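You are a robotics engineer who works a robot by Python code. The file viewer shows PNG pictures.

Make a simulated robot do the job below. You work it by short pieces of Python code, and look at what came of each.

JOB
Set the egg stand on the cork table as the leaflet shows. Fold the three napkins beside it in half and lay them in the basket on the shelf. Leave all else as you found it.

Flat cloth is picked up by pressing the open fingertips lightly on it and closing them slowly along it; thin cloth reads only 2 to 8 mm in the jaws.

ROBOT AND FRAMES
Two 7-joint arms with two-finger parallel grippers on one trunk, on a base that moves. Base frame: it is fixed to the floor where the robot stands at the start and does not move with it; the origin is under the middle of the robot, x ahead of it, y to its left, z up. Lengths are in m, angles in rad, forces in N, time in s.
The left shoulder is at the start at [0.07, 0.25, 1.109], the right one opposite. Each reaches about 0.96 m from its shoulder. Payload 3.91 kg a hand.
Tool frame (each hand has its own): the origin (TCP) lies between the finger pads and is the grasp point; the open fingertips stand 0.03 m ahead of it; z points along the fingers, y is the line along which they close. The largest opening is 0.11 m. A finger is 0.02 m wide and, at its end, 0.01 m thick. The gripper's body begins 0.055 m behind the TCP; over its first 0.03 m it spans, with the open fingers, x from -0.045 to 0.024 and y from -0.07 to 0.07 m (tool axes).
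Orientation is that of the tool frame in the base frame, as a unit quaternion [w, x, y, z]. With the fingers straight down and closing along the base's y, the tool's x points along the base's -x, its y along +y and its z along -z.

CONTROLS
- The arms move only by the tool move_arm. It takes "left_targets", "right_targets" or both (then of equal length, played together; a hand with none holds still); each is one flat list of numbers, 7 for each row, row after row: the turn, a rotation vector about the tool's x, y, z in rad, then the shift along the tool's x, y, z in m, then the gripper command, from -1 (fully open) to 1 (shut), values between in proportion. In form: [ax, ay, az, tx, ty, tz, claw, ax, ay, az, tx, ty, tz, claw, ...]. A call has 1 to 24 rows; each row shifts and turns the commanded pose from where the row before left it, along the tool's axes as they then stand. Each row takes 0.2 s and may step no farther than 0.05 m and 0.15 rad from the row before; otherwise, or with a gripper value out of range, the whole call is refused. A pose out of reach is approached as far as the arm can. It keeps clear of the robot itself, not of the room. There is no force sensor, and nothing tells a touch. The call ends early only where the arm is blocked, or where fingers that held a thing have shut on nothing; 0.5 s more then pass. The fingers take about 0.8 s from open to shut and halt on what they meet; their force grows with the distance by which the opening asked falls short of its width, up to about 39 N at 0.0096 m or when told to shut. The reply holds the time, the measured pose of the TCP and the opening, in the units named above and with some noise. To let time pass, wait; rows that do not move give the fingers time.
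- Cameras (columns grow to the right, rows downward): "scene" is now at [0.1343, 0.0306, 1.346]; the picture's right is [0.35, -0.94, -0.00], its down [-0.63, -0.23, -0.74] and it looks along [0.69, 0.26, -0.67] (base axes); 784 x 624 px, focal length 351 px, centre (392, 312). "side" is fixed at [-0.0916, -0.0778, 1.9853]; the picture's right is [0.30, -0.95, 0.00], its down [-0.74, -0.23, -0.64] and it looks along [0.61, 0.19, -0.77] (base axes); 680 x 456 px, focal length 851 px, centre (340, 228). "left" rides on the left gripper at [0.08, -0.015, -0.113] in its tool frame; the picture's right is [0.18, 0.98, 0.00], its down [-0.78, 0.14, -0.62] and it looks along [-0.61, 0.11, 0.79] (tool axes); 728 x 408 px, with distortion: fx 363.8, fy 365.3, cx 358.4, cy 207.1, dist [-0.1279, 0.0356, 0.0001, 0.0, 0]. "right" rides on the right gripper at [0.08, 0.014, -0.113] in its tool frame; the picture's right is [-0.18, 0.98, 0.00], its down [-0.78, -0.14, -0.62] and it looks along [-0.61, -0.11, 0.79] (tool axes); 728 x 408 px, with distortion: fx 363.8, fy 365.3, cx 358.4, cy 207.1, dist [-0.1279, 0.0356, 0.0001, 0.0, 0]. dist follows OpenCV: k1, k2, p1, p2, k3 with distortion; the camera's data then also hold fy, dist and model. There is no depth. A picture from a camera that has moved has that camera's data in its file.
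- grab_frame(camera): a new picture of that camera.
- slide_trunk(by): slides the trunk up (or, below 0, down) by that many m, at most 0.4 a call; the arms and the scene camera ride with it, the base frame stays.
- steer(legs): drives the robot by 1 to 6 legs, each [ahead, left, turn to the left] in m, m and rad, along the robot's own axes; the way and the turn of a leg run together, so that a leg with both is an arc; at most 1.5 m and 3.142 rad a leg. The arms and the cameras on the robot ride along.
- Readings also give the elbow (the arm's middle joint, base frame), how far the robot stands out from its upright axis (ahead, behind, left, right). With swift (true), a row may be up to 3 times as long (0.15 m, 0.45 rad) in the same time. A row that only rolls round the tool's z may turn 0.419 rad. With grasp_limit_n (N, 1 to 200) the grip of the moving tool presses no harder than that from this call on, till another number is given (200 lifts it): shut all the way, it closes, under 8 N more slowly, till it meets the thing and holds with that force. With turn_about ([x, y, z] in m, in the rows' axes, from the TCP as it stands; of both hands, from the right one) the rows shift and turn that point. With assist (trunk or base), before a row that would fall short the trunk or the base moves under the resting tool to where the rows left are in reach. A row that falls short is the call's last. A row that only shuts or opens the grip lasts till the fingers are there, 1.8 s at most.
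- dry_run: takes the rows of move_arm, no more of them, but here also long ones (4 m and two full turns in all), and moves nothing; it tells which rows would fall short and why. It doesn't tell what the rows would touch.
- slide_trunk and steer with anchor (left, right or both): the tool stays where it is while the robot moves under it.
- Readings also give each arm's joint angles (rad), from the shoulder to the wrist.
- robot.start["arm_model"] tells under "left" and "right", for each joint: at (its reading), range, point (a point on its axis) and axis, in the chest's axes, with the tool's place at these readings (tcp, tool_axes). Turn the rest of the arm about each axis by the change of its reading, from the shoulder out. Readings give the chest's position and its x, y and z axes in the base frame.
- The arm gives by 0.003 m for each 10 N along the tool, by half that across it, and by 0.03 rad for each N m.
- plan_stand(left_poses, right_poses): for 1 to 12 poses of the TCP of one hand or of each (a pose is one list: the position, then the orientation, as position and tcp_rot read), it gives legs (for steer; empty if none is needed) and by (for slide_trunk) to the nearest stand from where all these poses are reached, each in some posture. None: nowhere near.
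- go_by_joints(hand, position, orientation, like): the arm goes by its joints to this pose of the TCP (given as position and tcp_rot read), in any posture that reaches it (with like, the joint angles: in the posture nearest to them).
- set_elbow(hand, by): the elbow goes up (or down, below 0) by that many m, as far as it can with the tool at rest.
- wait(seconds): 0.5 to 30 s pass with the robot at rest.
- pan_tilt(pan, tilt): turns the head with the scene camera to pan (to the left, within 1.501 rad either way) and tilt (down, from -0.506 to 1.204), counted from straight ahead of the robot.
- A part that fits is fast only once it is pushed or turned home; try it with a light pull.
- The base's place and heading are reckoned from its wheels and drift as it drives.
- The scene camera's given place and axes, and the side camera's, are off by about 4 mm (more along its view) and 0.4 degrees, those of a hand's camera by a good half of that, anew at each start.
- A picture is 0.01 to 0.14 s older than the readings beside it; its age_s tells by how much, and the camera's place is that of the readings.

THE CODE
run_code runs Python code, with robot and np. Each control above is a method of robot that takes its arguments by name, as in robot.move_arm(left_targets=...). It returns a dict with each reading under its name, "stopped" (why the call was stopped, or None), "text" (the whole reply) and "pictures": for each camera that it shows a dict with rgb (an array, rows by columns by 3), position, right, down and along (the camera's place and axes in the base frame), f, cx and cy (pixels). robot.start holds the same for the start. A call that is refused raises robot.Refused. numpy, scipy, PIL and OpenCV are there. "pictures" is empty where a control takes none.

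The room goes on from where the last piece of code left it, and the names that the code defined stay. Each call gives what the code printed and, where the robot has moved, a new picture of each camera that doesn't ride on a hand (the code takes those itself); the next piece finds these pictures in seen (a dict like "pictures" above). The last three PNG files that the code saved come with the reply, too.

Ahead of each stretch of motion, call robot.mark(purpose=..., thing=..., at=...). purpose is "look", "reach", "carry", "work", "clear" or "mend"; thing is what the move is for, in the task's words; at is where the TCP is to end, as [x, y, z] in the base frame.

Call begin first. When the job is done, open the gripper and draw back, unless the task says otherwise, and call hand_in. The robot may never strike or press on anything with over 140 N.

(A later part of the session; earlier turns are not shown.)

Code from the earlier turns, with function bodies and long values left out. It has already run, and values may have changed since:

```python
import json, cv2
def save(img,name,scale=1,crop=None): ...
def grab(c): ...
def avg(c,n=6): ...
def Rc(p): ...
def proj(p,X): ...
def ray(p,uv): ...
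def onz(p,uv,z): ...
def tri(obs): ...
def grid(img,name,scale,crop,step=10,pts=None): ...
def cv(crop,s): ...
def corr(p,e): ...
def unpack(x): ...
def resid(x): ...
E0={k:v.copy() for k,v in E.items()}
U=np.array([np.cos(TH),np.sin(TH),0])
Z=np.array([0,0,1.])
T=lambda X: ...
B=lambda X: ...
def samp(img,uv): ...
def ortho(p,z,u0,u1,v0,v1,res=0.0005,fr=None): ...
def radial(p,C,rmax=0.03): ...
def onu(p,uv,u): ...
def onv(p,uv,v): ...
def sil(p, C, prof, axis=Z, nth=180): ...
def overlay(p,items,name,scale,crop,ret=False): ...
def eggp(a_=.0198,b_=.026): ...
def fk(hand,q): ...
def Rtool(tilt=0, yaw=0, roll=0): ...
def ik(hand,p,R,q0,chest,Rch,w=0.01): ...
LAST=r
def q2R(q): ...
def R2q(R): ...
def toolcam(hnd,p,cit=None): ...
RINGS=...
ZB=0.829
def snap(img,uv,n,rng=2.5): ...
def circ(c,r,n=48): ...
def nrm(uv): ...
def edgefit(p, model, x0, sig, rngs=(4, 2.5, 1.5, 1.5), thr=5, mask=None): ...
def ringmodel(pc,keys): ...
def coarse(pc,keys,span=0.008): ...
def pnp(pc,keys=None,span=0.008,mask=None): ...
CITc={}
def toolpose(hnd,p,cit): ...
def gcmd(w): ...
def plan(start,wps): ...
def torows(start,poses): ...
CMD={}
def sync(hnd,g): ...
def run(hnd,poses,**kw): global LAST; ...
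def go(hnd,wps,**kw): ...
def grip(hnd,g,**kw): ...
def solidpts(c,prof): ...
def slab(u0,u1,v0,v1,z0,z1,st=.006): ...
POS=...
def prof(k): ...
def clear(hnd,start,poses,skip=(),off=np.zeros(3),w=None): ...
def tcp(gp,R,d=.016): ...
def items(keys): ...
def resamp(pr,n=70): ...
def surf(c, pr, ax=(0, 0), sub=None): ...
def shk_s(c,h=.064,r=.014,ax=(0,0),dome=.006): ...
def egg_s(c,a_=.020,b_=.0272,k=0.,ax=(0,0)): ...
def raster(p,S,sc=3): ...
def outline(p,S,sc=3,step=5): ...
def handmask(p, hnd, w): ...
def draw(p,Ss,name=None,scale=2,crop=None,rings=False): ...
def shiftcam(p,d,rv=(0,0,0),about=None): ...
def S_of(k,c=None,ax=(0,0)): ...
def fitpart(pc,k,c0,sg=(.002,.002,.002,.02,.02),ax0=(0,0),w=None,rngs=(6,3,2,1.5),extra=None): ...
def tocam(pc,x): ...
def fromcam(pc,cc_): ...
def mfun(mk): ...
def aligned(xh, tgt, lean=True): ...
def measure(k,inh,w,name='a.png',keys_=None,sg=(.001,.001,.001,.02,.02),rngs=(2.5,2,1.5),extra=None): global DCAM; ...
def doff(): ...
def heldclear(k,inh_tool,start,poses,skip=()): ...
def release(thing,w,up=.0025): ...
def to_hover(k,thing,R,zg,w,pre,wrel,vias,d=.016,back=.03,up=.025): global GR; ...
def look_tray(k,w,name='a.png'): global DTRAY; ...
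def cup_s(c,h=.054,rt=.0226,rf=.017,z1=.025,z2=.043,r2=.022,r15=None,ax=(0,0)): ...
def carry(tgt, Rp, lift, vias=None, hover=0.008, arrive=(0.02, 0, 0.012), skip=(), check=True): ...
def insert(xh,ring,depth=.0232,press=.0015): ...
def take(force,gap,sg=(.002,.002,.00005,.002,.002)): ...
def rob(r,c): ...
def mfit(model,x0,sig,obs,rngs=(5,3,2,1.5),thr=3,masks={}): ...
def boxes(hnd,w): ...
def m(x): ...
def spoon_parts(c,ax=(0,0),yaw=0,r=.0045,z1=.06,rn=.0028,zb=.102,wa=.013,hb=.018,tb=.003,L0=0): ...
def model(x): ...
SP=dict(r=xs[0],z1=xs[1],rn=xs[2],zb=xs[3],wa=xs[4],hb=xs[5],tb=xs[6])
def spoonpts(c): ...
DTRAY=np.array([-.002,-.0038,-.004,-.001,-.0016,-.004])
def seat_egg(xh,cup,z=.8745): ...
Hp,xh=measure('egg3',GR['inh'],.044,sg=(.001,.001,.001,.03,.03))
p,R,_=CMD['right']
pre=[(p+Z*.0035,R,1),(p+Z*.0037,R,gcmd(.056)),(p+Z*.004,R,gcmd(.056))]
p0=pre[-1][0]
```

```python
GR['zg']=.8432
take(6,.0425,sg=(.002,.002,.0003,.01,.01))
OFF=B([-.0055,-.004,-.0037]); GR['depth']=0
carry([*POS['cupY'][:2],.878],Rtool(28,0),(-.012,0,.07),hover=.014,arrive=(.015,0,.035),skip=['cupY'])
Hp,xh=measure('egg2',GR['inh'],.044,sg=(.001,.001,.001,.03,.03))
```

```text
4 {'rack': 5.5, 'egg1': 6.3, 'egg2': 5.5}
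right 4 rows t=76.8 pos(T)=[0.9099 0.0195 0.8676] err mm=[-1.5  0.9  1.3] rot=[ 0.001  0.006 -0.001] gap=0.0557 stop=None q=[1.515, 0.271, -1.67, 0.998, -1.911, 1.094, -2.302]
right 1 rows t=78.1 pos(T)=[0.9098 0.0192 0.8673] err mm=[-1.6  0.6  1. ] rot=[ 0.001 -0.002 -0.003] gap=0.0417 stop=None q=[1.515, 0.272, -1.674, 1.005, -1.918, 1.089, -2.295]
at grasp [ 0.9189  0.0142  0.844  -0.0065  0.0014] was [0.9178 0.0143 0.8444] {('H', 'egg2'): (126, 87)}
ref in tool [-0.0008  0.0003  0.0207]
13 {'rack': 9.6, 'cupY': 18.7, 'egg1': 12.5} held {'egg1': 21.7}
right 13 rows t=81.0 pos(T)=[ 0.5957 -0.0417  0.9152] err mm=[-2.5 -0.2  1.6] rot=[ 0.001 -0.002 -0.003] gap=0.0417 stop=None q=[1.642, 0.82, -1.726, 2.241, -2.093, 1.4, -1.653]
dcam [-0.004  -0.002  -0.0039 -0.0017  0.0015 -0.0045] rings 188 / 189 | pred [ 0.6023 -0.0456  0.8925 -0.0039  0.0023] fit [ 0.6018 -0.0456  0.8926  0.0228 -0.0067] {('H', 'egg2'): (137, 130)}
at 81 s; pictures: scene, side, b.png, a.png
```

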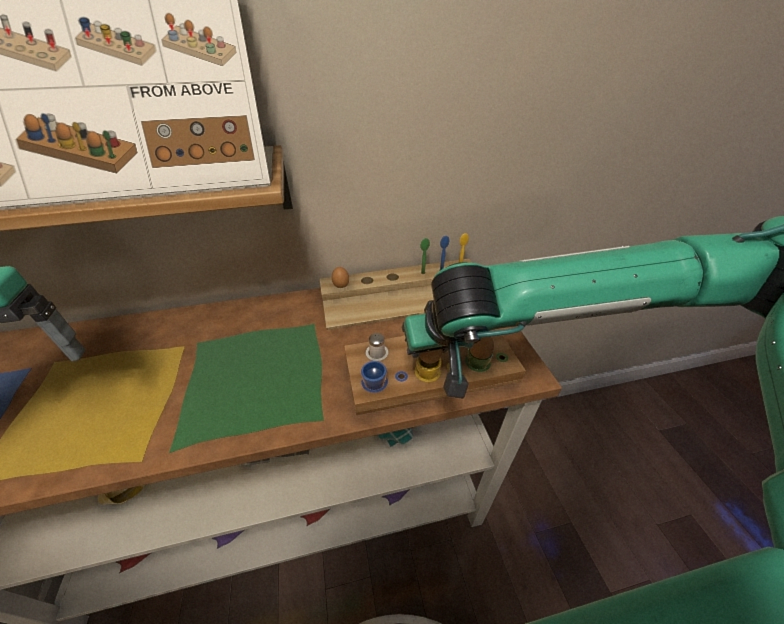

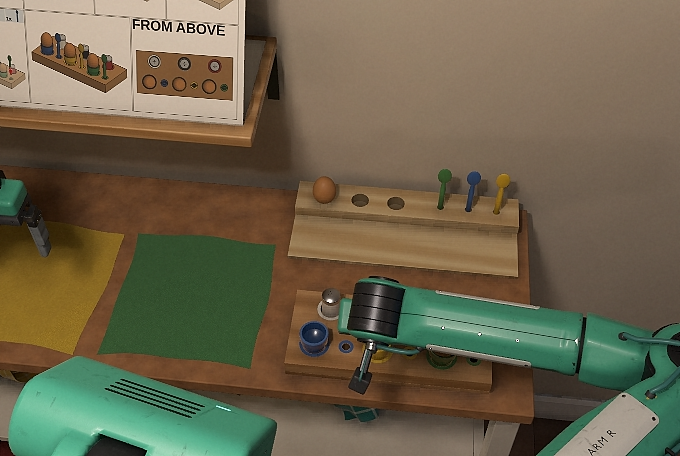

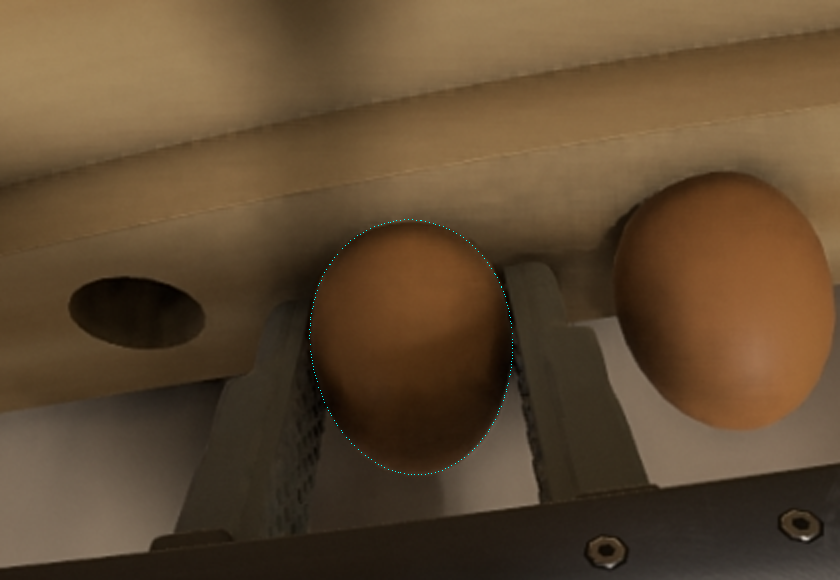

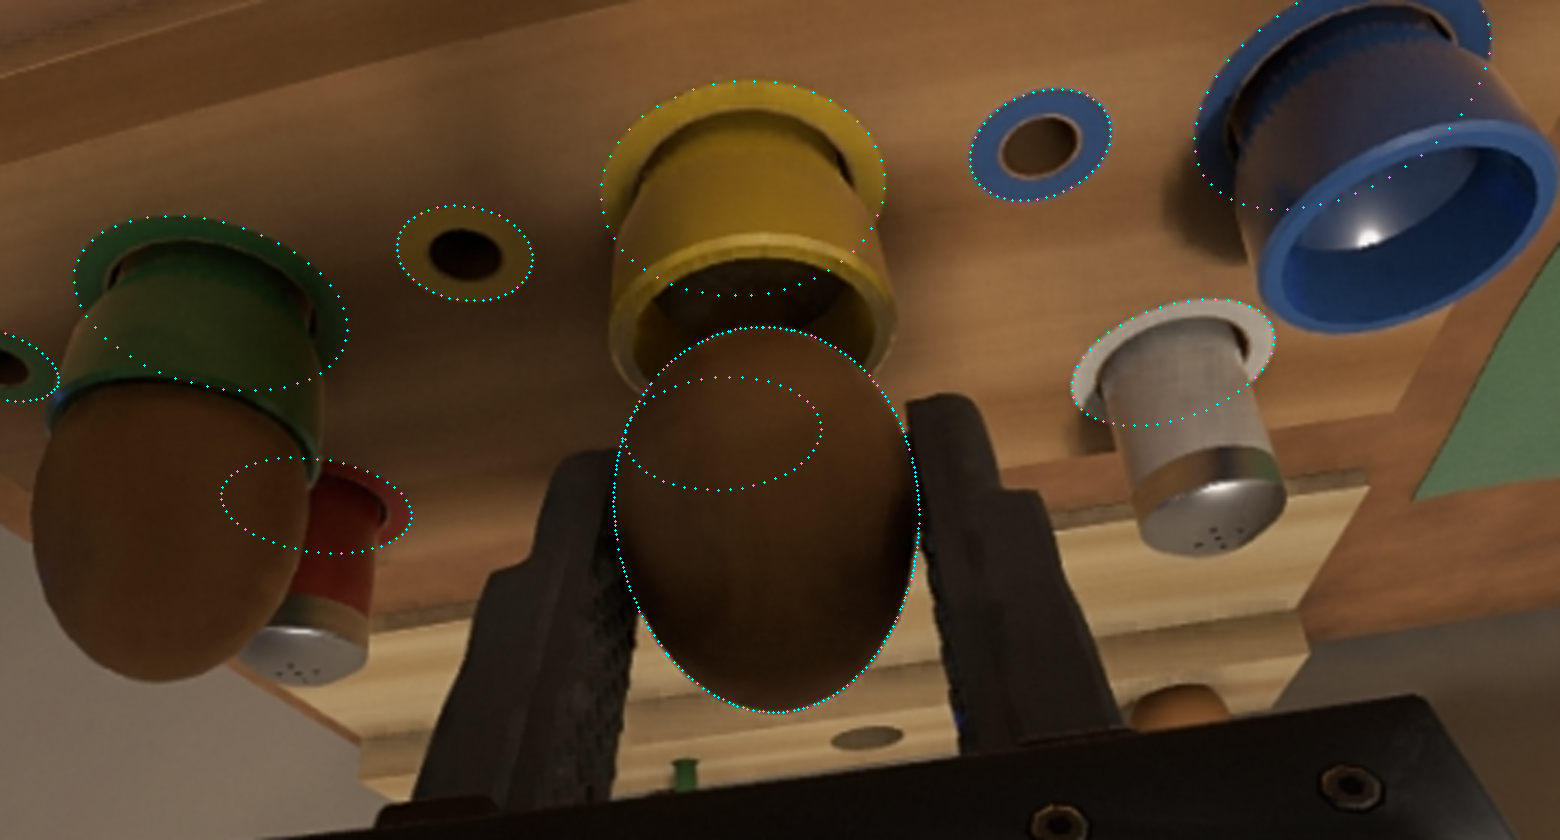

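```python
xe,ie=fitpart(Hp,'egg3',POS['egg3'],sg=(.001,.001,.002,.05,.05),rngs=(4,3,2)); print('first egg now',xe,ie)
GR['inh']=tocam(Hp,np.r_[xh[:3],.01,0])
seat_egg(xh,'cupY',.8778)
Hp,xh=measure('egg2',GR['inh'],.044,name='b.png',sg=(.001,.001,.001,.03,.03))
assert abs(xh[2]-.878)<.0015
p,R,_=CMD['right']; robot.mark(purpose="clear",thing="egg",at=(p+Z*.05).tolist())
pre=[(p,R,gcmd(.056)),(p+Z*.0005,R,gcmd(.056))]
POS['egg2']=[.6031,-.0452,.878]
p0=pre[-1][0]; OFF=B([-.0035,-.0045,-.0037])
to_hover('egg1',"egg",Rtool(28,10),.8432,.056,pre,.056,[dict(p=p0+Z*.06-U*.003,v=.028,r=.02)],d=.022,back=.04,up=.012)
```

```text
first egg now [ 0.6037 -0.1461  0.8739 -0.0523  0.0398] {('H', 'egg3'): (151, 114)}
right 4 rows t=82.0 pos(T)=[ 0.5974 -0.0409  0.9003] err mm=[-2.3  0.3  1.5] rot=[ 0.002 -0.002 -0.001] gap=0.0417 stop=None q=[1.614, 0.815, -1.74, 2.232, -2.128, 1.384, -1.646]
dcam [-0.0038 -0.0022 -0.0041 -0.0017  0.002  -0.0046] rings 199 / 199 | pred [ 0.6033 -0.045   0.8776  0.0113  0.0001] fit [ 0.6024 -0.045   0.8778  0.0367  0.0037] {('H', 'egg2'): (113, 85)}
right 2 rows t=82.9 pos(T)=[ 0.5976 -0.0404  0.9005] err mm=[-2.1  0.7  1.2] rot=[ 0.001 -0.    -0.003] gap=0.0557 stop=None q=[1.614, 0.813, -1.74, 2.231, -2.126, 1.386, -1.646]
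11 {'cupY': 10.3, 'egg2': 6.0}
right 11 rows t=85.6 pos(T)=[0.8907 0.0799 0.9146] err mm=[-2.   0.9  1. ] rot=[ 0.001 -0.    -0.001] gap=0.0557 stop=None q=[1.569, 0.23, -1.637, 1.063, -1.862, 1.127, -2.405]
dtray [-0.0022 -0.0039 -0.0041  0.0001 -0.0023 -0.0028  0.      0.0001] off [-0.0037 -0.0047 -0.0034] {'egg1': (142, 138)}
at 86 s; pictures: scene, side, b.png, a.png
```

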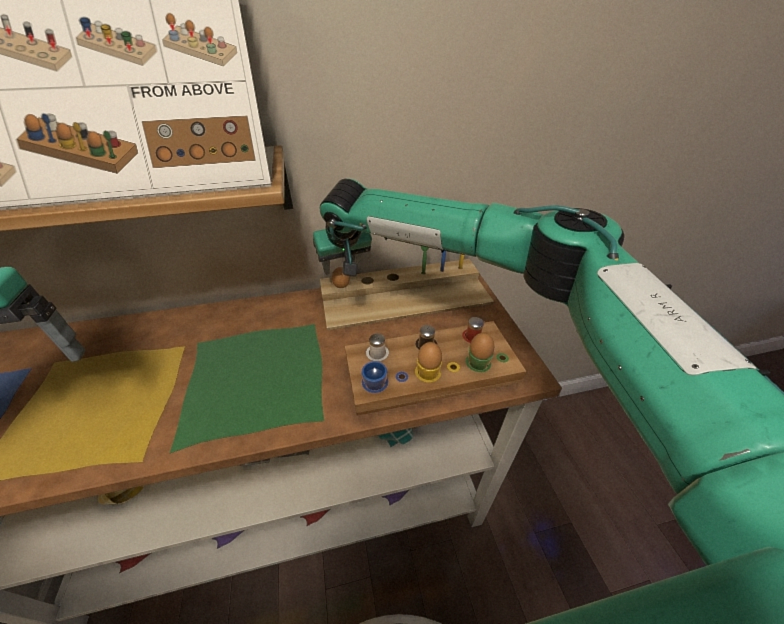

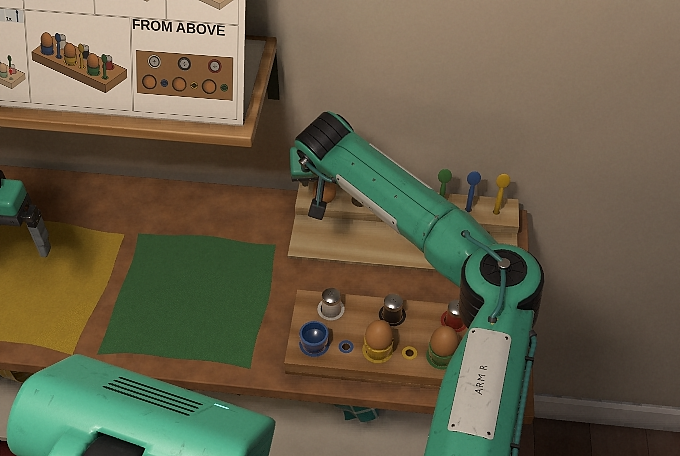

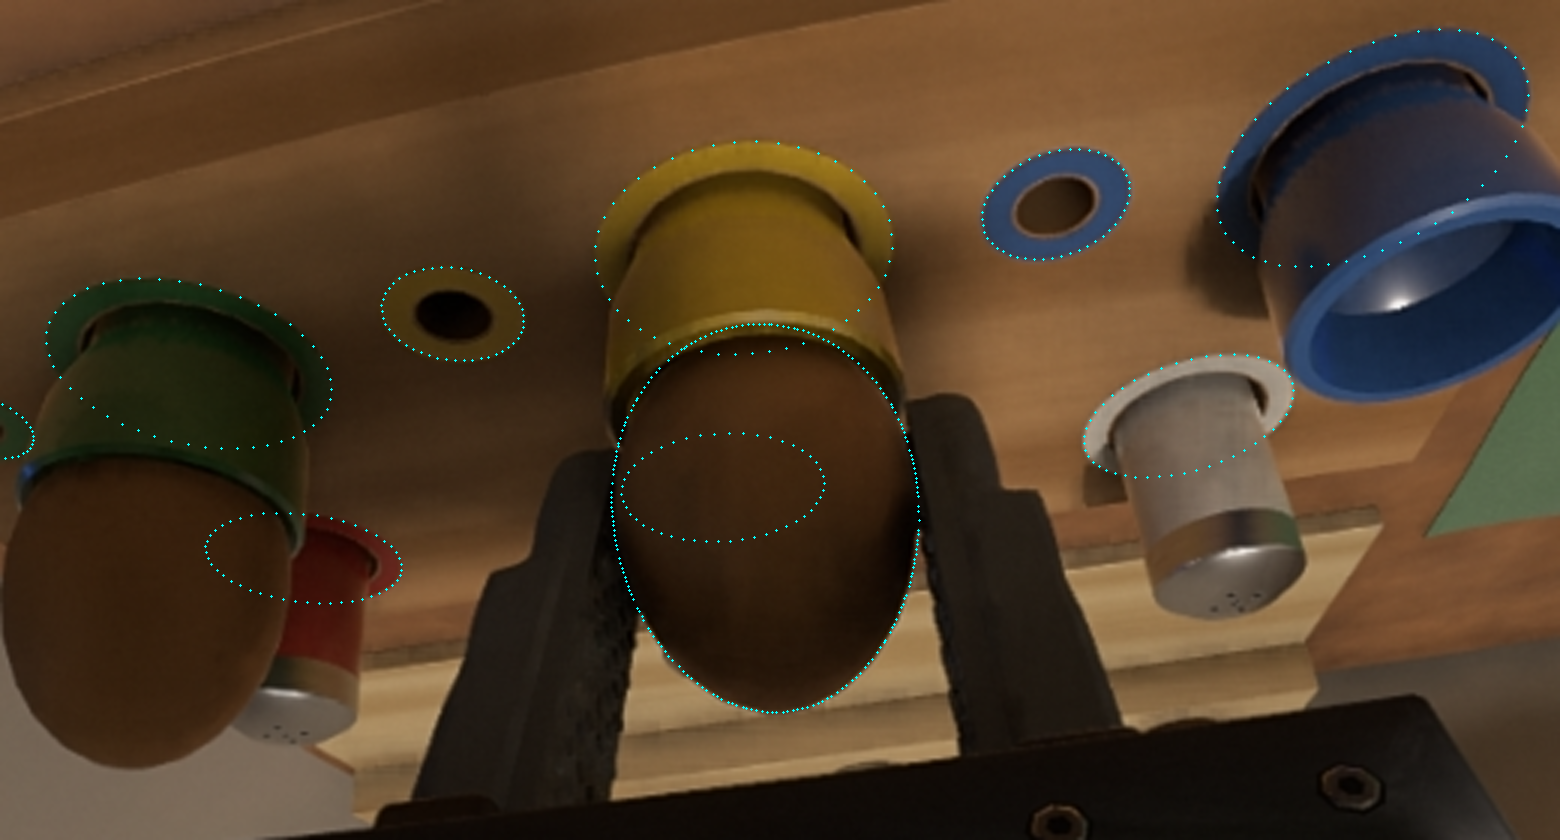

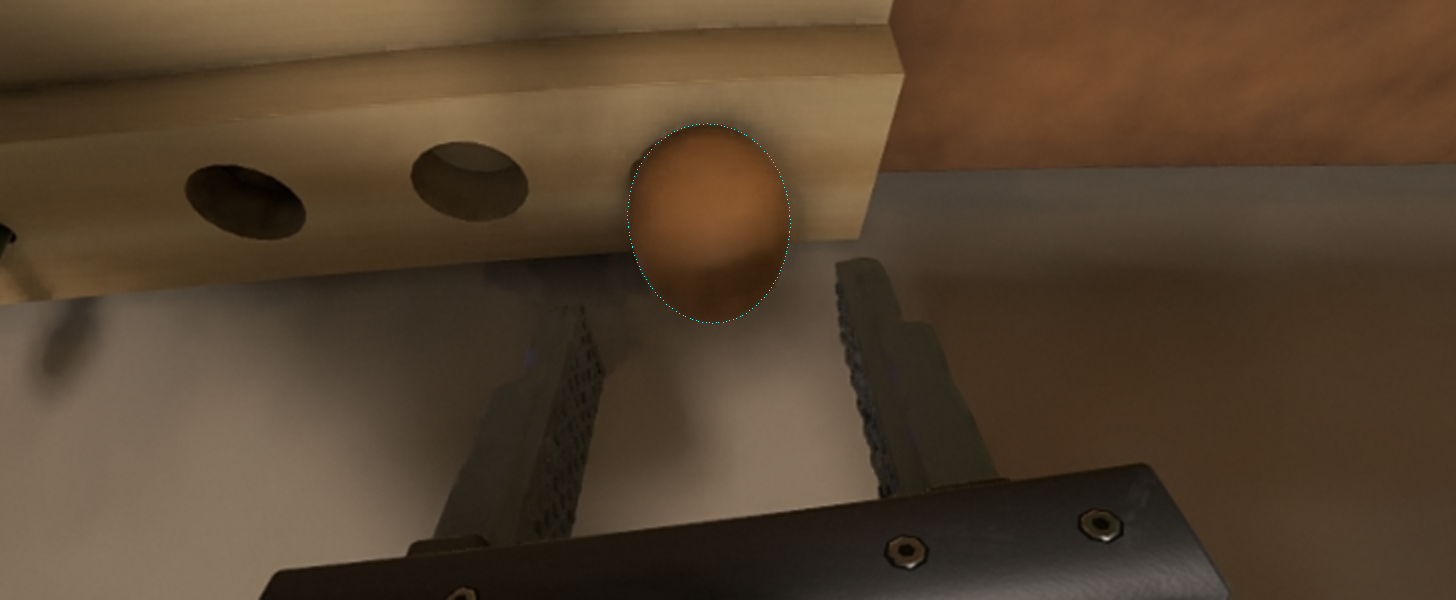

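```python
take(6,.0425,sg=(.002,.002,.0003,.01,.01))
OFF=B([-.0052,-.003,-.0033]); GR['depth']=0
carry([*POS['cupB'][:2],.878],Rtool(28,0),(-.012,0,.07),hover=.014,arrive=(.015,0,.035),skip=['cupB'])
Hp,xh=measure('egg1',GR['inh'],.044,sg=(.001,.001,.001,.03,.03))
ex=cv2.dilate(raster(Hp,S_of('cupY'),1)[0],np.ones((5,5),np.uint8))>0
xe,ie=fitpart(Hp,'egg2',[.6032,-.045,.876],sg=(.0005,.0005,.003,.03,.03),rngs=(5,3,2),extra=ex); print('second egg now',xe,ie)
draw(Hp,[S_of('egg2',xe[:3],xe[3:]),S_of('cupY')],'c.png',4,(20,50,300,280))
```

```text
4 {'rack': 5.4, 'egg1': 6.5}
right 4 rows t=86.8 pos(T)=[0.9103 0.083  0.8671] err mm=[-1.1  0.5  1.1] rot=[-0.001 -0.002 -0.001] gap=0.0557 stop=None q=[1.503, 0.169, -1.651, 0.925, -1.874, 1.054, -2.463]
right 1 rows t=88.0 pos(T)=[0.9096 0.0833 0.8674] err mm=[-1.8  0.9  1.4] rot=[ 0.001  0.002 -0.003] gap=0.042 stop=None q=[1.503, 0.169, -1.649, 0.925, -1.871, 1.056, -2.464]
at grasp [ 0.9186  0.0797  0.8447 -0.0004  0.0067] was [0.9178 0.0795 0.8444] {('H', 'egg1'): (128, 108)}
ref in tool [-0.0012  0.0003  0.0211]
12 {'rack': 10.0, 'cupB': 18.9} held {}
right 12 rows t=90.8 pos(T)=[0.5951 0.0596 0.915 ] err mm=[-2.5  1.   1.6] rot=[-0.003 -0.002  0.002] gap=0.042 stop=None q=[1.662, 0.531, -1.728, 2.142, -2.063, 1.466, -1.484]
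dcam [-0.0032 -0.0011 -0.0042 -0.0026  0.0007 -0.0056] rings 147 / 148 | pred [ 0.6031  0.0566  0.8924 -0.0001  0.0137] fit [0.6024 0.0567 0.8926 0.0314 0.0056] {('H', 'egg1'): (134, 130)}
second egg now [ 0.6031 -0.0451  0.8734 -0.0142 -0.0028] {('H', 'egg2'): (94, 91)}
at 91 s; pictures: scene, side, b.png, a.png, c.png
```

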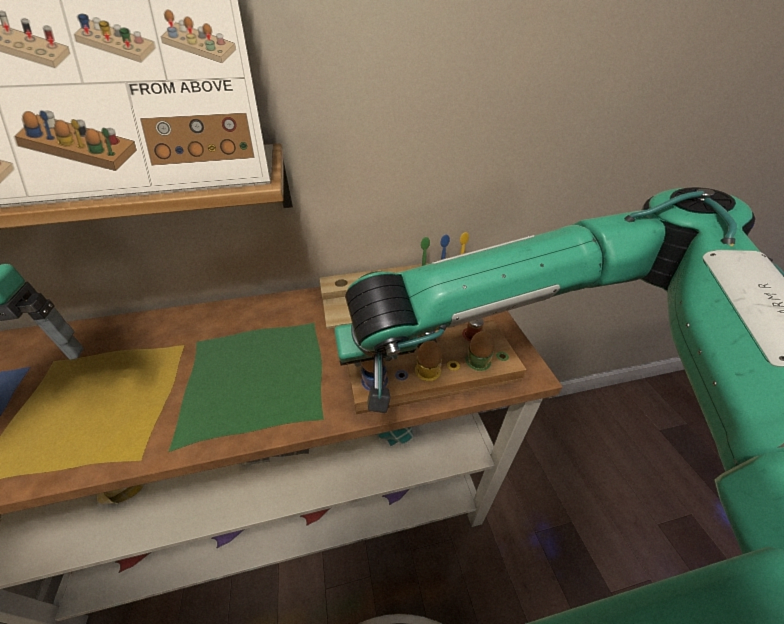

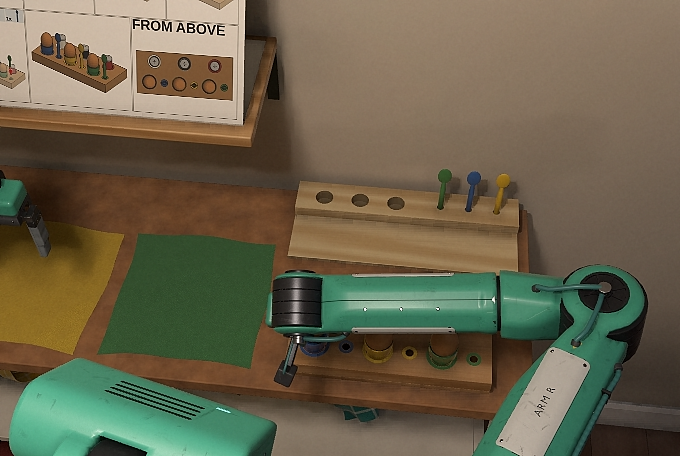

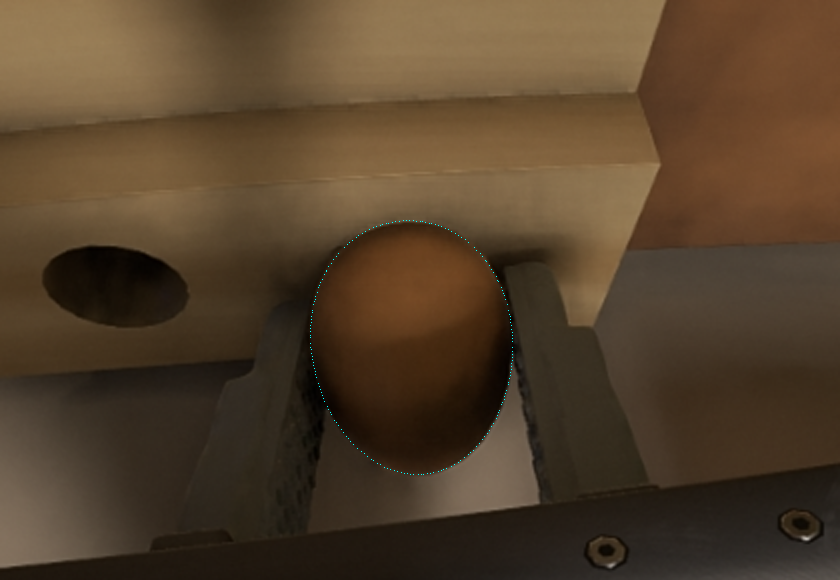

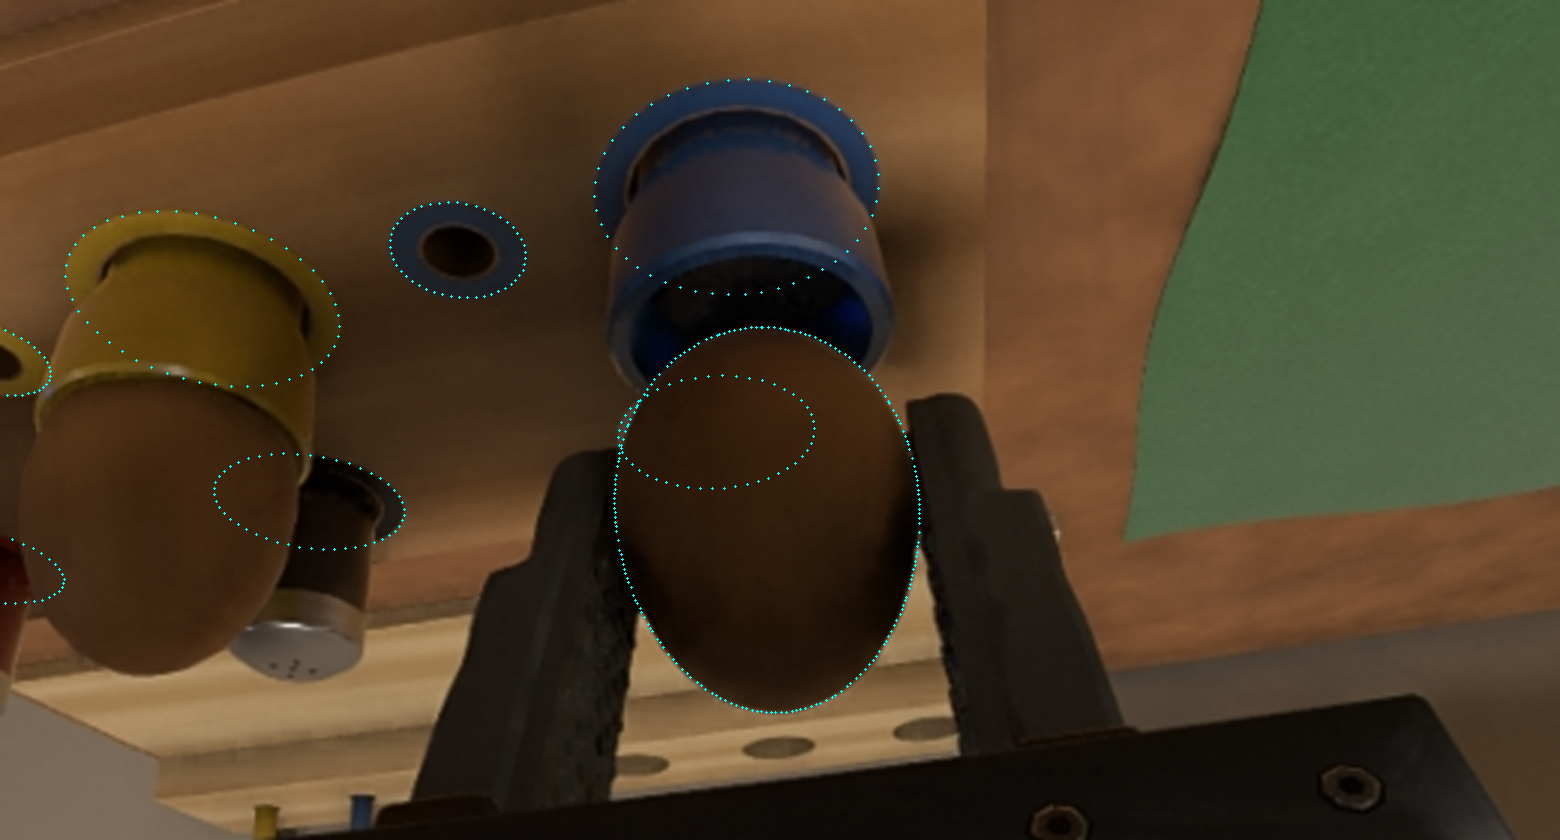

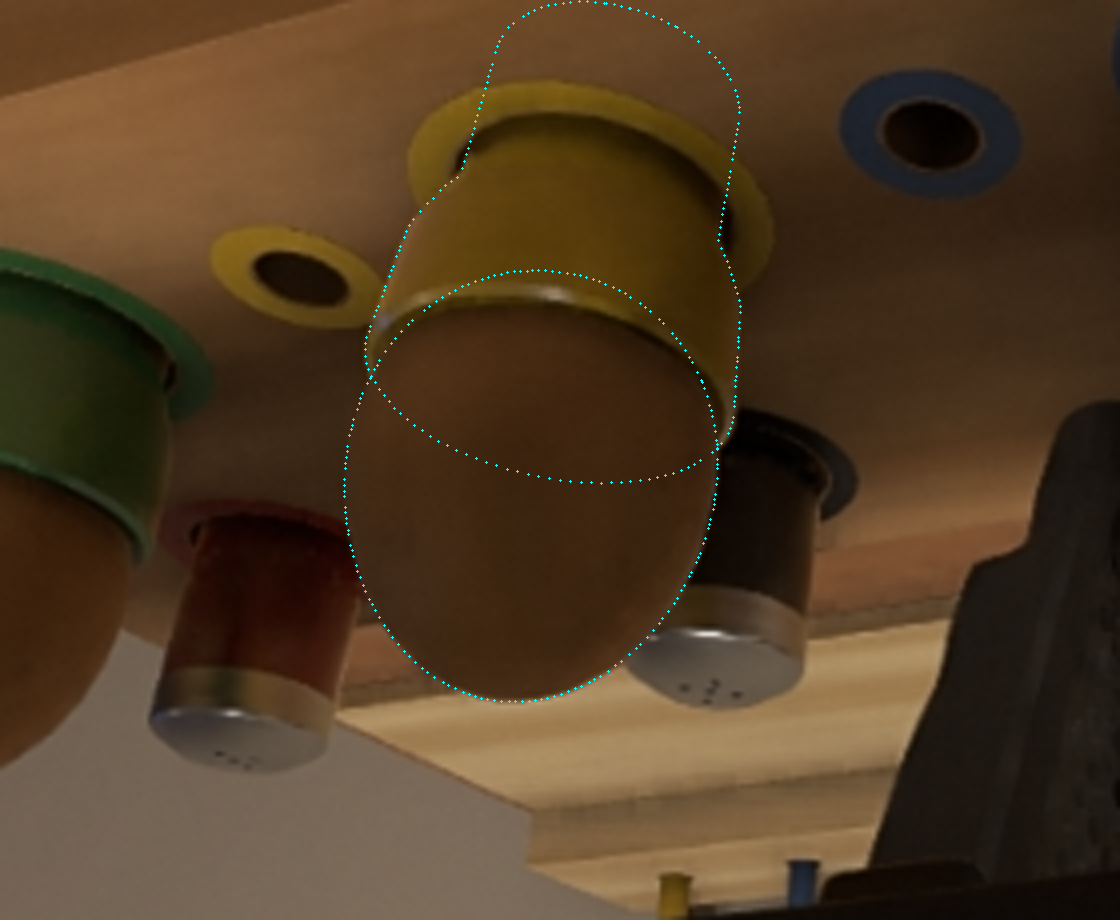

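```python
GR['inh']=tocam(Hp,np.r_[xh[:3],.01,0])
seat_egg(xh,'cupB',.8774)
Hp,xh=measure('egg1',GR['inh'],.044,name='b.png',sg=(.001,.001,.001,.03,.03))
for k,c_ in(('egg1','cupB'),('egg2','cupY'),('egg3','cupG')): POS[k]=[*POS[c_][:2],.8735]
# fingers modelled 3.5 mm longer from here on
def boxes(hnd,w):
    s=1 if hnd=='right' else -1; h_=w/2; bs=[]
    for y0,y1,z0,z1 in((h_,h_+.010,.006,.0335),(h_,h_+.015,-.06,.006)):
        bs+= [((-.01,y0,z0),(.01,y1,z1)),((-.01,-y1,z0),(.01,-y0,z1))]
    yb=max(.064,h_+.015)
    bs+=[((-.045,-yb,-.12),(.026,yb,-.052)),((-.055,-.055,-.245),(.055,.055,-.12)),((.05,s*.015-.025,-.15),(.11,s*.015+.025,-.10))]
    return np.array(bs)
Rs_=Rtool(40,0); ch=np.array(LAST['chest position']); Rch=np.array(LAST['chest axes']).T
for k,rg in(('spG','sG'),('spY','sY'),('spB','sB')):
    pg=tcp(POS[k][:2]+[.862],Rs_,.018); pp=tcp([*RINGS[rg][:2],.8625],Rs_,.018)
    print(k,'pick',clear('right',(pg,Rs_,0),[(pg,Rs_,gcmd(.022))]),'place',clear('right',(pp,Rs_,0),[(pp,Rs_,gcmd(.018))]))
    for nm,p in(('pick',pg),('place',pp),('above',pp+Z*.085),('back',pp-Rs_[:,2]*.035),('backup',pp-Rs_[:,2]*.035+Z*.07)):
        q,e_,pts=ik('right',p-OFF,Rs_,np.array(LAST['right_joint angles']),ch,Rch); print('    ',nm,np.round(q,2),round(e_,4))
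```

```text
right 4 rows t=92.1 pos(T)=[0.597  0.0587 0.9002] err mm=[-1.7  0.9  2. ] rot=[-0.001 -0.002  0.005] gap=0.042 stop=None q=[1.637, 0.531, -1.745, 2.135, -2.096, 1.45, -1.48]
dcam [-0.0033 -0.0012 -0.004  -0.0022  0.0005 -0.005 ] rings 144 / 146 | pred [ 0.6037  0.0557  0.8776  0.0105 -0.0016] fit [0.6036 0.0557 0.8776 0.0234 0.0041] {('H', 'egg1'): (115, 98)}
spG pick {'rack': 17.8, 'spG': 6.2, 'spB': 19.3} place {'board': 15.2, 'cupG': 8.4, 'egg3': 5.1}
     pick [ 1.55  0.58 -1.75  1.22 -2.05  0.86 -2.27] 0.0
     place [ 1.59  1.26 -1.86  2.3  -2.43  1.09 -1.85] 0.0
     above [ 1.72  1.29 -1.73  2.33 -2.18  1.21 -1.98] 0.0
     back [ 1.63  1.31 -1.82  2.38 -2.37  1.14 -1.88] 0.0
     backup [ 1.74  1.33 -1.7   2.39 -2.15  1.25 -1.98] 0.0
spY pick {'rack': 17.8, 'spB': 19.2, 'spY': 6.2} place {'board': 15.2, 'cupG': 9.3, 'cupY': 8.6, 'egg2': 5.3, 'egg3': 5.9}
     pick [ 1.52  0.72 -1.71  1.17 -1.94  0.8  -2.49] 0.0
     place [ 1.59  0.97 -1.86  2.32 -2.47  1.28 -1.59] 0.0
     above [ 1.74  0.99 -1.74  2.34 -2.22  1.36 -1.69] 0.0
     back [ 1.64  1.   -1.83  2.4  -2.41  1.34 -1.59] 0.0
     backup [ 1.76  1.01 -1.72  2.41 -2.19  1.4  -1.67] 0.0
spB pick {'rack': 17.8, 'spG': 19.0, 'spB': 6.2, 'spY': 19.4} place {'board': 15.2, 'cupY': 9.1, 'cupB': 8.8, 'egg1': 5.5, 'egg2': 5.8}
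     pick [ 1.54  0.65 -1.74  1.2  -2.    0.82 -2.37] 0.0
     place [ 1.59  0.66 -1.84  2.25 -2.43  1.43 -1.41] 0.0
     above [ 1.73  0.68 -1.73  2.28 -2.21  1.48 -1.48] 0.0
     back [ 1.63  0.67 -1.81  2.33 -2.37  1.49 -1.39] 0.0
     backup [ 1.75  0.68 -1.71  2.34 -2.18  1.53 -1.45] 0.0
at 92 s; pictures: scene, side, b.png
```

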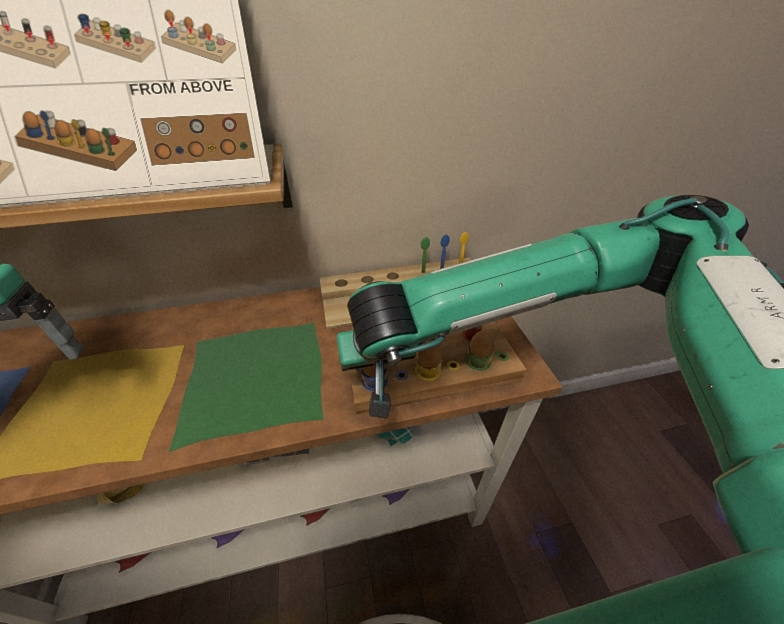

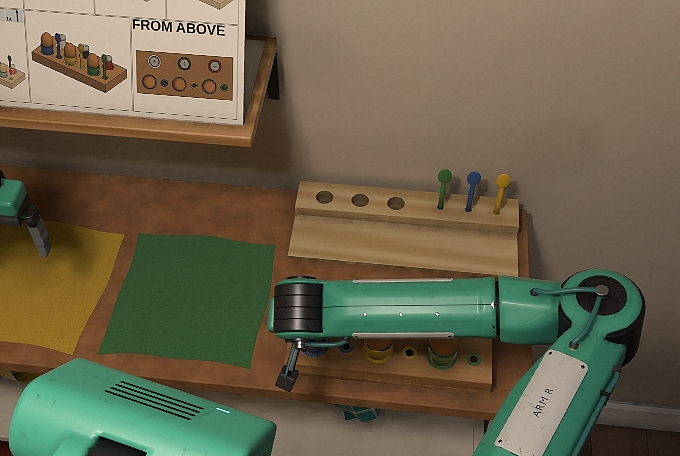

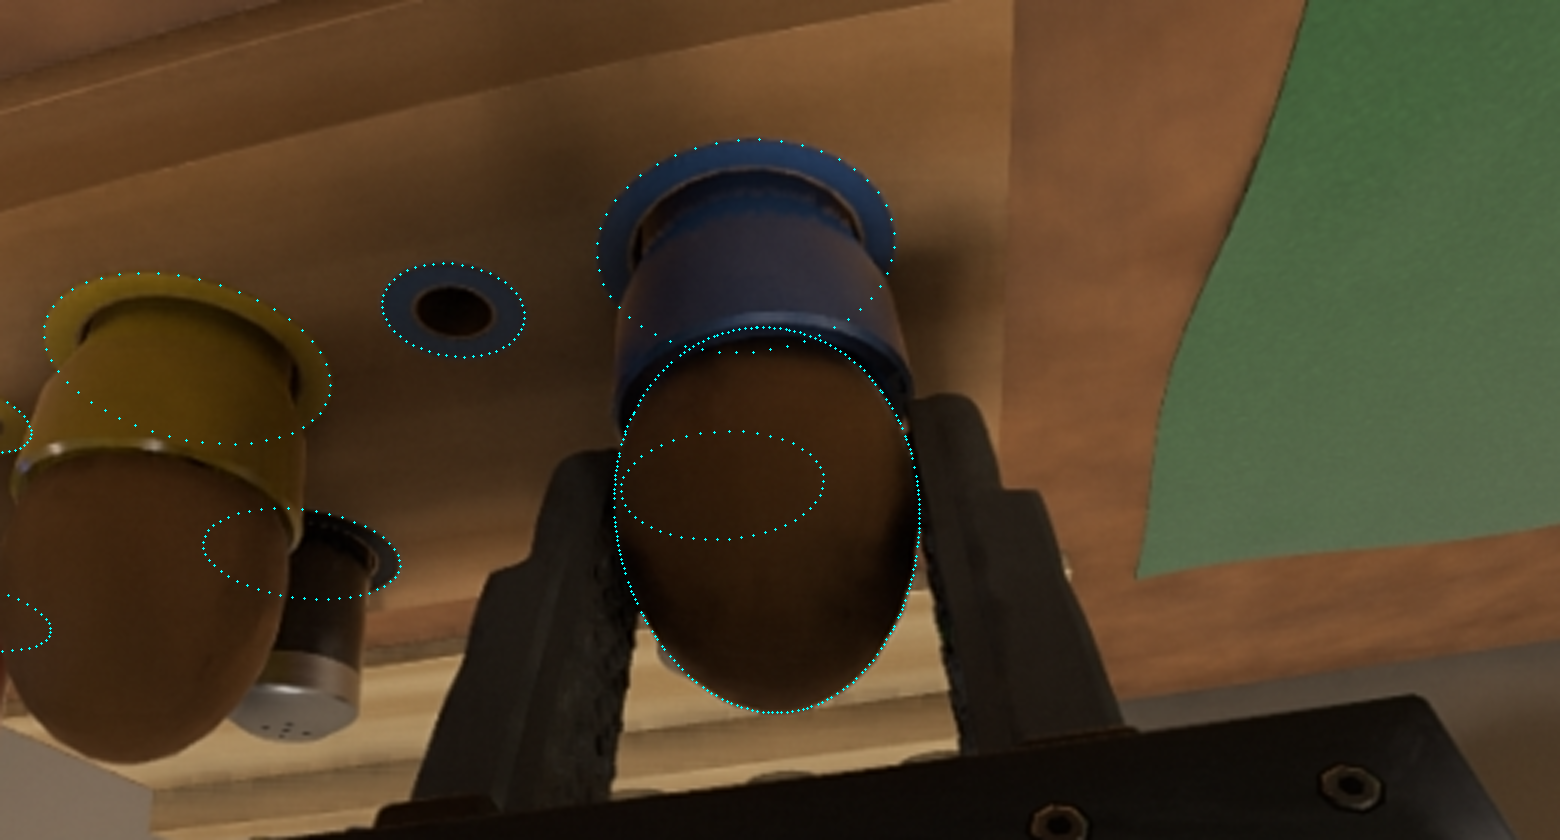

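```python
_S_of=S_of
def S_of(k,c=None,ax=(0,0),L0=None):
    if k.startswith('sp'): return spoon_parts(POS[k] if c is None else c,ax,0,L0=SPL0 if L0 is None else L0,**SP)
    return _S_of(k,c,ax)
SPL0=.024
HOLES={'h1':[.9178,.0795,.826,.0145],'h2':[.9178,.014,.826,.0145],'h3':[.9178,-.0512,.826,.0145]}
def disc(h): return surf(h[:3],[(-.00002,h[3]),(0,h[3])])
def look_tray(k,w,name='a.png',free=False):
    global DTRAY,HV
    H=avg('right',5); Hc=corr(H,E0['right']); vis=[n for n,v in POS.items() if v[0]>.75]; hs=[n for n,v in HOLES.items() if 15<proj(Hc,B(v[:3]))[0,0]<715 and proj(Hc,B(v[:3]))[0,1]>5]
    def model(x):
        Ss={n:S_of(n,np.array(POS[n])+(np.r_[x[6:8],0] if n==k else 0)) for n in vis}
        Ss.update({n:disc(np.array(HOLES[n])+[0,0,x[8],x[9]]) for n in hs}); return {'H':shiftcam(Hc,x[:3],x[3:6])},Ss
    x,info=mfit(model,np.r_[DTRAY,0,0,0,0],[.002]*3+[.003]*3+[.0002]*2+([.002,.001] if free else [1e-5,1e-5]),[('H',vis+hs)],masks={'H':handmask(H,'right',w)})
    for n in HOLES: HOLES[n]=list(np.array(HOLES[n])+[0,0,x[8],x[9]])
    DTRAY=x[:6]; cm,Ss=model(np.r_[x[:8],0,0]); POS[k]=list(np.array(POS[k])+np.r_[x[6:8],0]); HV=cm['H']
    GR['off']=toolpose('right',cm['H'],CITc)[0]-CMD['right'][0]; GR['cam']=Hc['position']
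    print('dtray',x,'off',T(GR['off']),{n[1]:v for n,v in info.items()}); draw(cm['H'],list(Ss.values()),name,2,(0,0,728,300))
p,R,_=CMD['right']; robot.mark(purpose="clear",thing="egg",at=(p+Z*.05).tolist())
pre=[(p,R,gcmd(.056)),(p+Z*.0005,R,gcmd(.056))]
p0=pre[-1][0]; OFF=B([-.004,-.0055,-.004]); DTRAY=np.array([-.0025,-.004,-.0045,-.001,-.002,-.003])
_lt=look_tray
look_tray=lambda k,w:_lt(k,w,free=True)
to_hover('spG',"green spoon",Rs_,.862,.024,pre,.056,[dict(p=p0+Z*.07-U*.003,v=.028,r=.02),dict(p=B([.79,-.09,.955]),R=Rtool(37,0),g=gcmd(.03),r=.04)],d=.018,back=.045,up=.0)
look_tray=_lt
```

```text
right 2 rows t=92.9 pos(T)=[0.5966 0.059  0.8994] err mm=[-2.1  1.1  0.7] rot=[-0.001 -0.    -0.003] gap=0.056 stop=None q=[1.635, 0.527, -1.745, 2.133, -2.096, 1.456, -1.471]
12 {'cupB': 5.6, 'egg1': 2.9, 'spG': 11.8}
right 12 rows t=95.8 pos(T)=[ 0.8797 -0.1263  0.9157] err mm=[-1.4 -0.1  1.4] rot=[-0.005  0.005  0.001] gap=0.0258 stop=None q=[1.588, 0.665, -1.719, 1.396, -2.082, 0.955, -2.21]
dtray [-0.0035 -0.0043 -0.0057 -0.0022 -0.0014 -0.0042  0.      0.     -0.0013  0.0014] off [-0.0049 -0.0061 -0.005 ] {'spG': (185, 178), 'spB': (147, 144), 'h3': (83, 83), 'spY': (206, 197), 'h2': (87, 87)}
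at 96 s; pictures: scene, side, a.png
```

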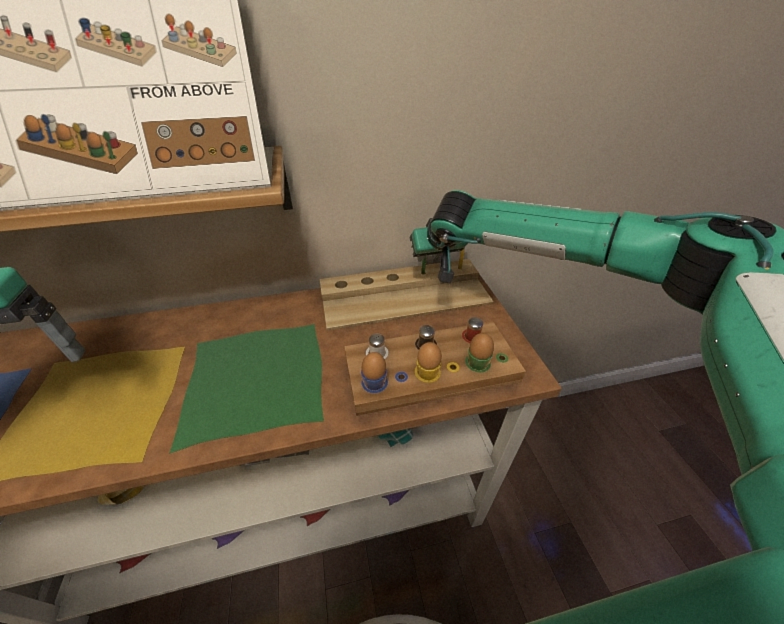

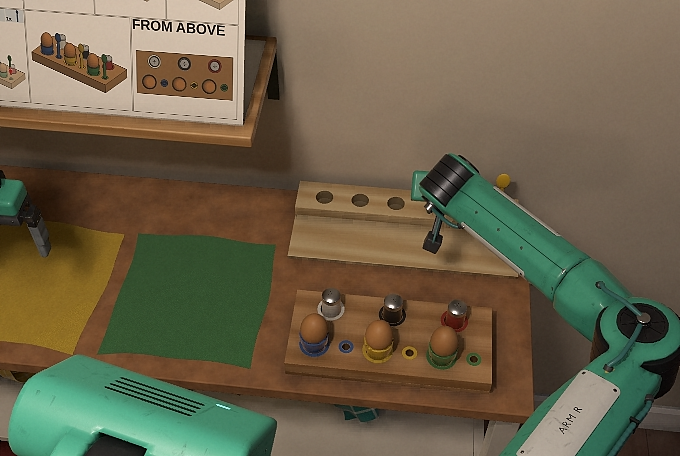

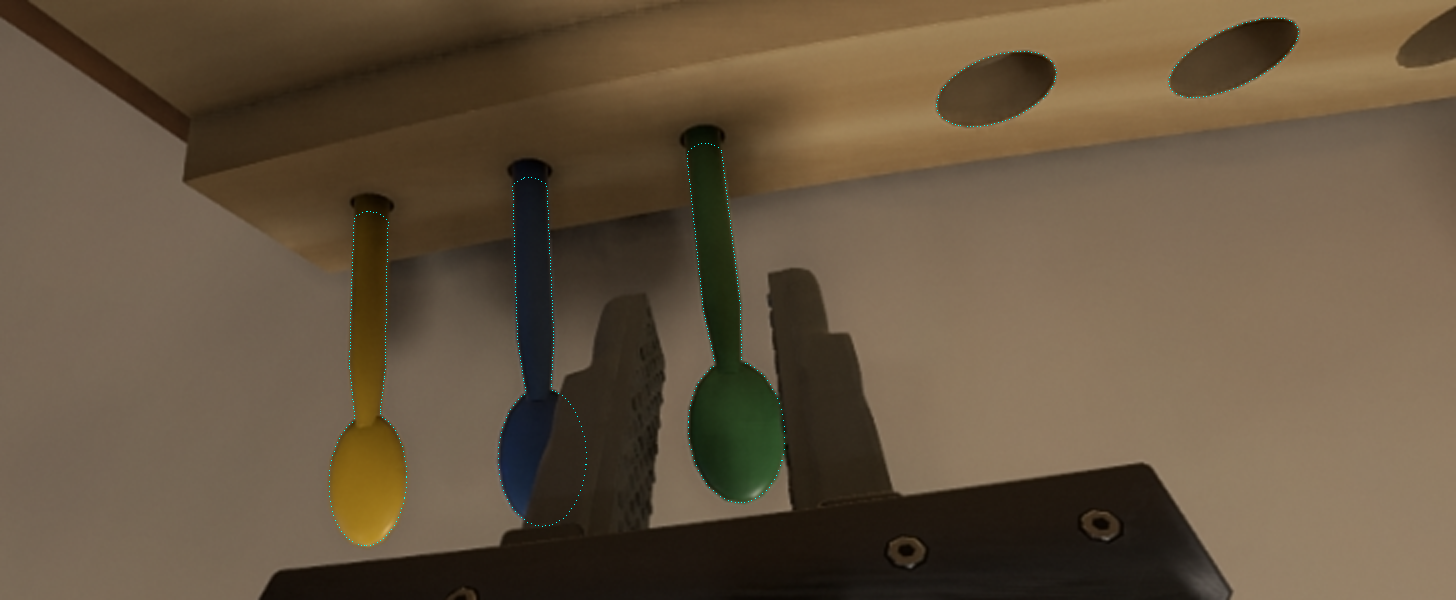

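```python
def take_spoon(force=12):
    k,R=GR['k'],GR['R']; pg=tcp(list(POS[k][:2])+[GR['zg']],R,GR['d'])-GR['off']
    ps=plan(CMD['right'],[dict(p=pg-R[:,2]*.018,v=.025),dict(p=pg,v=.015)]); cl=clear('right',CMD['right'],ps,off=GR['off']); print(len(ps),cl)
    assert min(list(cl.values())+[99])>2
    run('right',ps); r=grip('right',1,grasp_limit_n=force); g=r['right_finger_gap']; assert .005<g<.012,g
    Hg=shiftcam(corr(avg('right',5),E0['right']),DTRAY[:3],DTRAY[3:],GR['cam'])
    vis=[n for n,v in POS.items() if v[0]>.75 and n!=k]; hs=[n for n,v in HOLES.items() if 15<proj(Hg,B(v[:3]))[0,0]<715 and proj(Hg,B(v[:3]))[0,1]>5]
    def model(x):
        Ss={n:S_of(n) for n in vis}; Ss.update({n:disc(np.array(HOLES[n])) for n in hs}); Ss[k]=S_of(k,x[6:9],x[9:11])
        return {'H':shiftcam(Hg,x[:3],x[3:6])},Ss
    x,info=mfit(model,np.r_[np.zeros(6),POS[k],0,0],[.0005]*3+[.002]*3+[.0003,.001,.0002,.005,.01],[('H',vis+hs+[k])],masks={'H':handmask(Hg,'right',g)})
    cm,Ss=model(x); Hb=cm['H']; xb=x[6:]; print('cam',x[:6],'at grasp',xb,'was',np.array(POS[k]),info)
    GR.update(inh=tocam(Hb,xb),gap=g); pt,Rt=toolpose('right',Hb,CITc)
    GR['pts']=(S_of(k,xb[:3],xb[3:],L0=0)[::2,::8].reshape(-1,3)-pt)@Rt; GR['ref']=(B(xb[:3])-pt)@Rt; print('ref in tool',GR['ref'])
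    draw(Hb,list(Ss.values()),'b.png',2,(0,0,728,290))
def carry_spoon(ring,hover=.006):
    k=GR['k']; p0=CMD['right'][0]; ph=B([*RINGS[ring][:2],ZB])+Z*hover-Rs_@GR['ref']-OFF
    robot.mark(purpose="carry",thing=GR['thing'],at=(ph-Z*(hover+.0235)).tolist())
    ps=plan(CMD['right'],[dict(p=p0+Z*.03,v=.016,r=0),dict(p=p0+Z*.095-U*.005,v=.035,r=.03),dict(p=ph+Z*.075,v=.042,r=.025),dict(p=ph+Z*.025,v=.03,r=0),dict(p=ph,v=.018)])
    cl=clear('right',CMD['right'],ps,skip=[k],off=OFF,w=GR['gap']); c2=heldclear(k,GR['pts'],CMD['right'],ps); print(len(ps),cl,'held',c2)
    assert min(list(cl.values())+list(c2.values())+[99])>5
    run('right',ps)
take_spoon()
OFF=B([-.0065,-.0058,-.004])
carry_spoon('sG')
Hs=avg('right',5); save(Hs,'a.png',2)
```

```text
4 {'rack': 17.8, 'spG': 7.0, 'spB': 18.6}
right 4 rows t=97.0 pos(T)=[ 0.9094 -0.1259  0.8818] err mm=[-1.5 -0.3  1. ] rot=[ 0.002 -0.001 -0.001] gap=0.023 stop=None q=[1.532, 0.597, -1.721, 1.251, -2.08, 0.876, -2.253]
right 1 rows t=98.3 pos(T)=[ 0.9093 -0.126   0.8814] err mm=[-1.7 -0.3  0.6] rot=[-0.     0.003  0.   ] gap=0.009 stop=None q=[1.532, 0.595, -1.721, 1.248, -2.075, 0.88, -2.258]
cam [-0.      0.0001 -0.0001 -0.     -0.0001  0.0002] at grasp [ 0.9177 -0.1321  0.805   0.0006  0.0051] was [ 0.9177 -0.1317  0.805 ] {('H', 'spG'): (48, 48), ('H', 'spB'): (171, 170), ('H', 'h3'): (101, 101), ('H', 'spY'): (164, 159), ('H', 'h2'): (114, 114)}
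ref in tool [0.0358 0.0002 0.0613]
15 {'cupG': 18.5, 'egg3': 14.3, 'spB': 19.7} held {'cupG': 22.6, 'egg3': 23.6}
right 15 rows t=101.7 pos(T)=[ 0.5969 -0.1904  0.9096] err mm=[-1.   0.2  0.6] rot=[-0.003 -0.001 -0.   ] gap=0.009 stop=None q=[1.595, 1.274, -1.773, 2.328, -2.356, 1.141, -1.892]
at 102 s; pictures: scene, side, b.png, a.png
```

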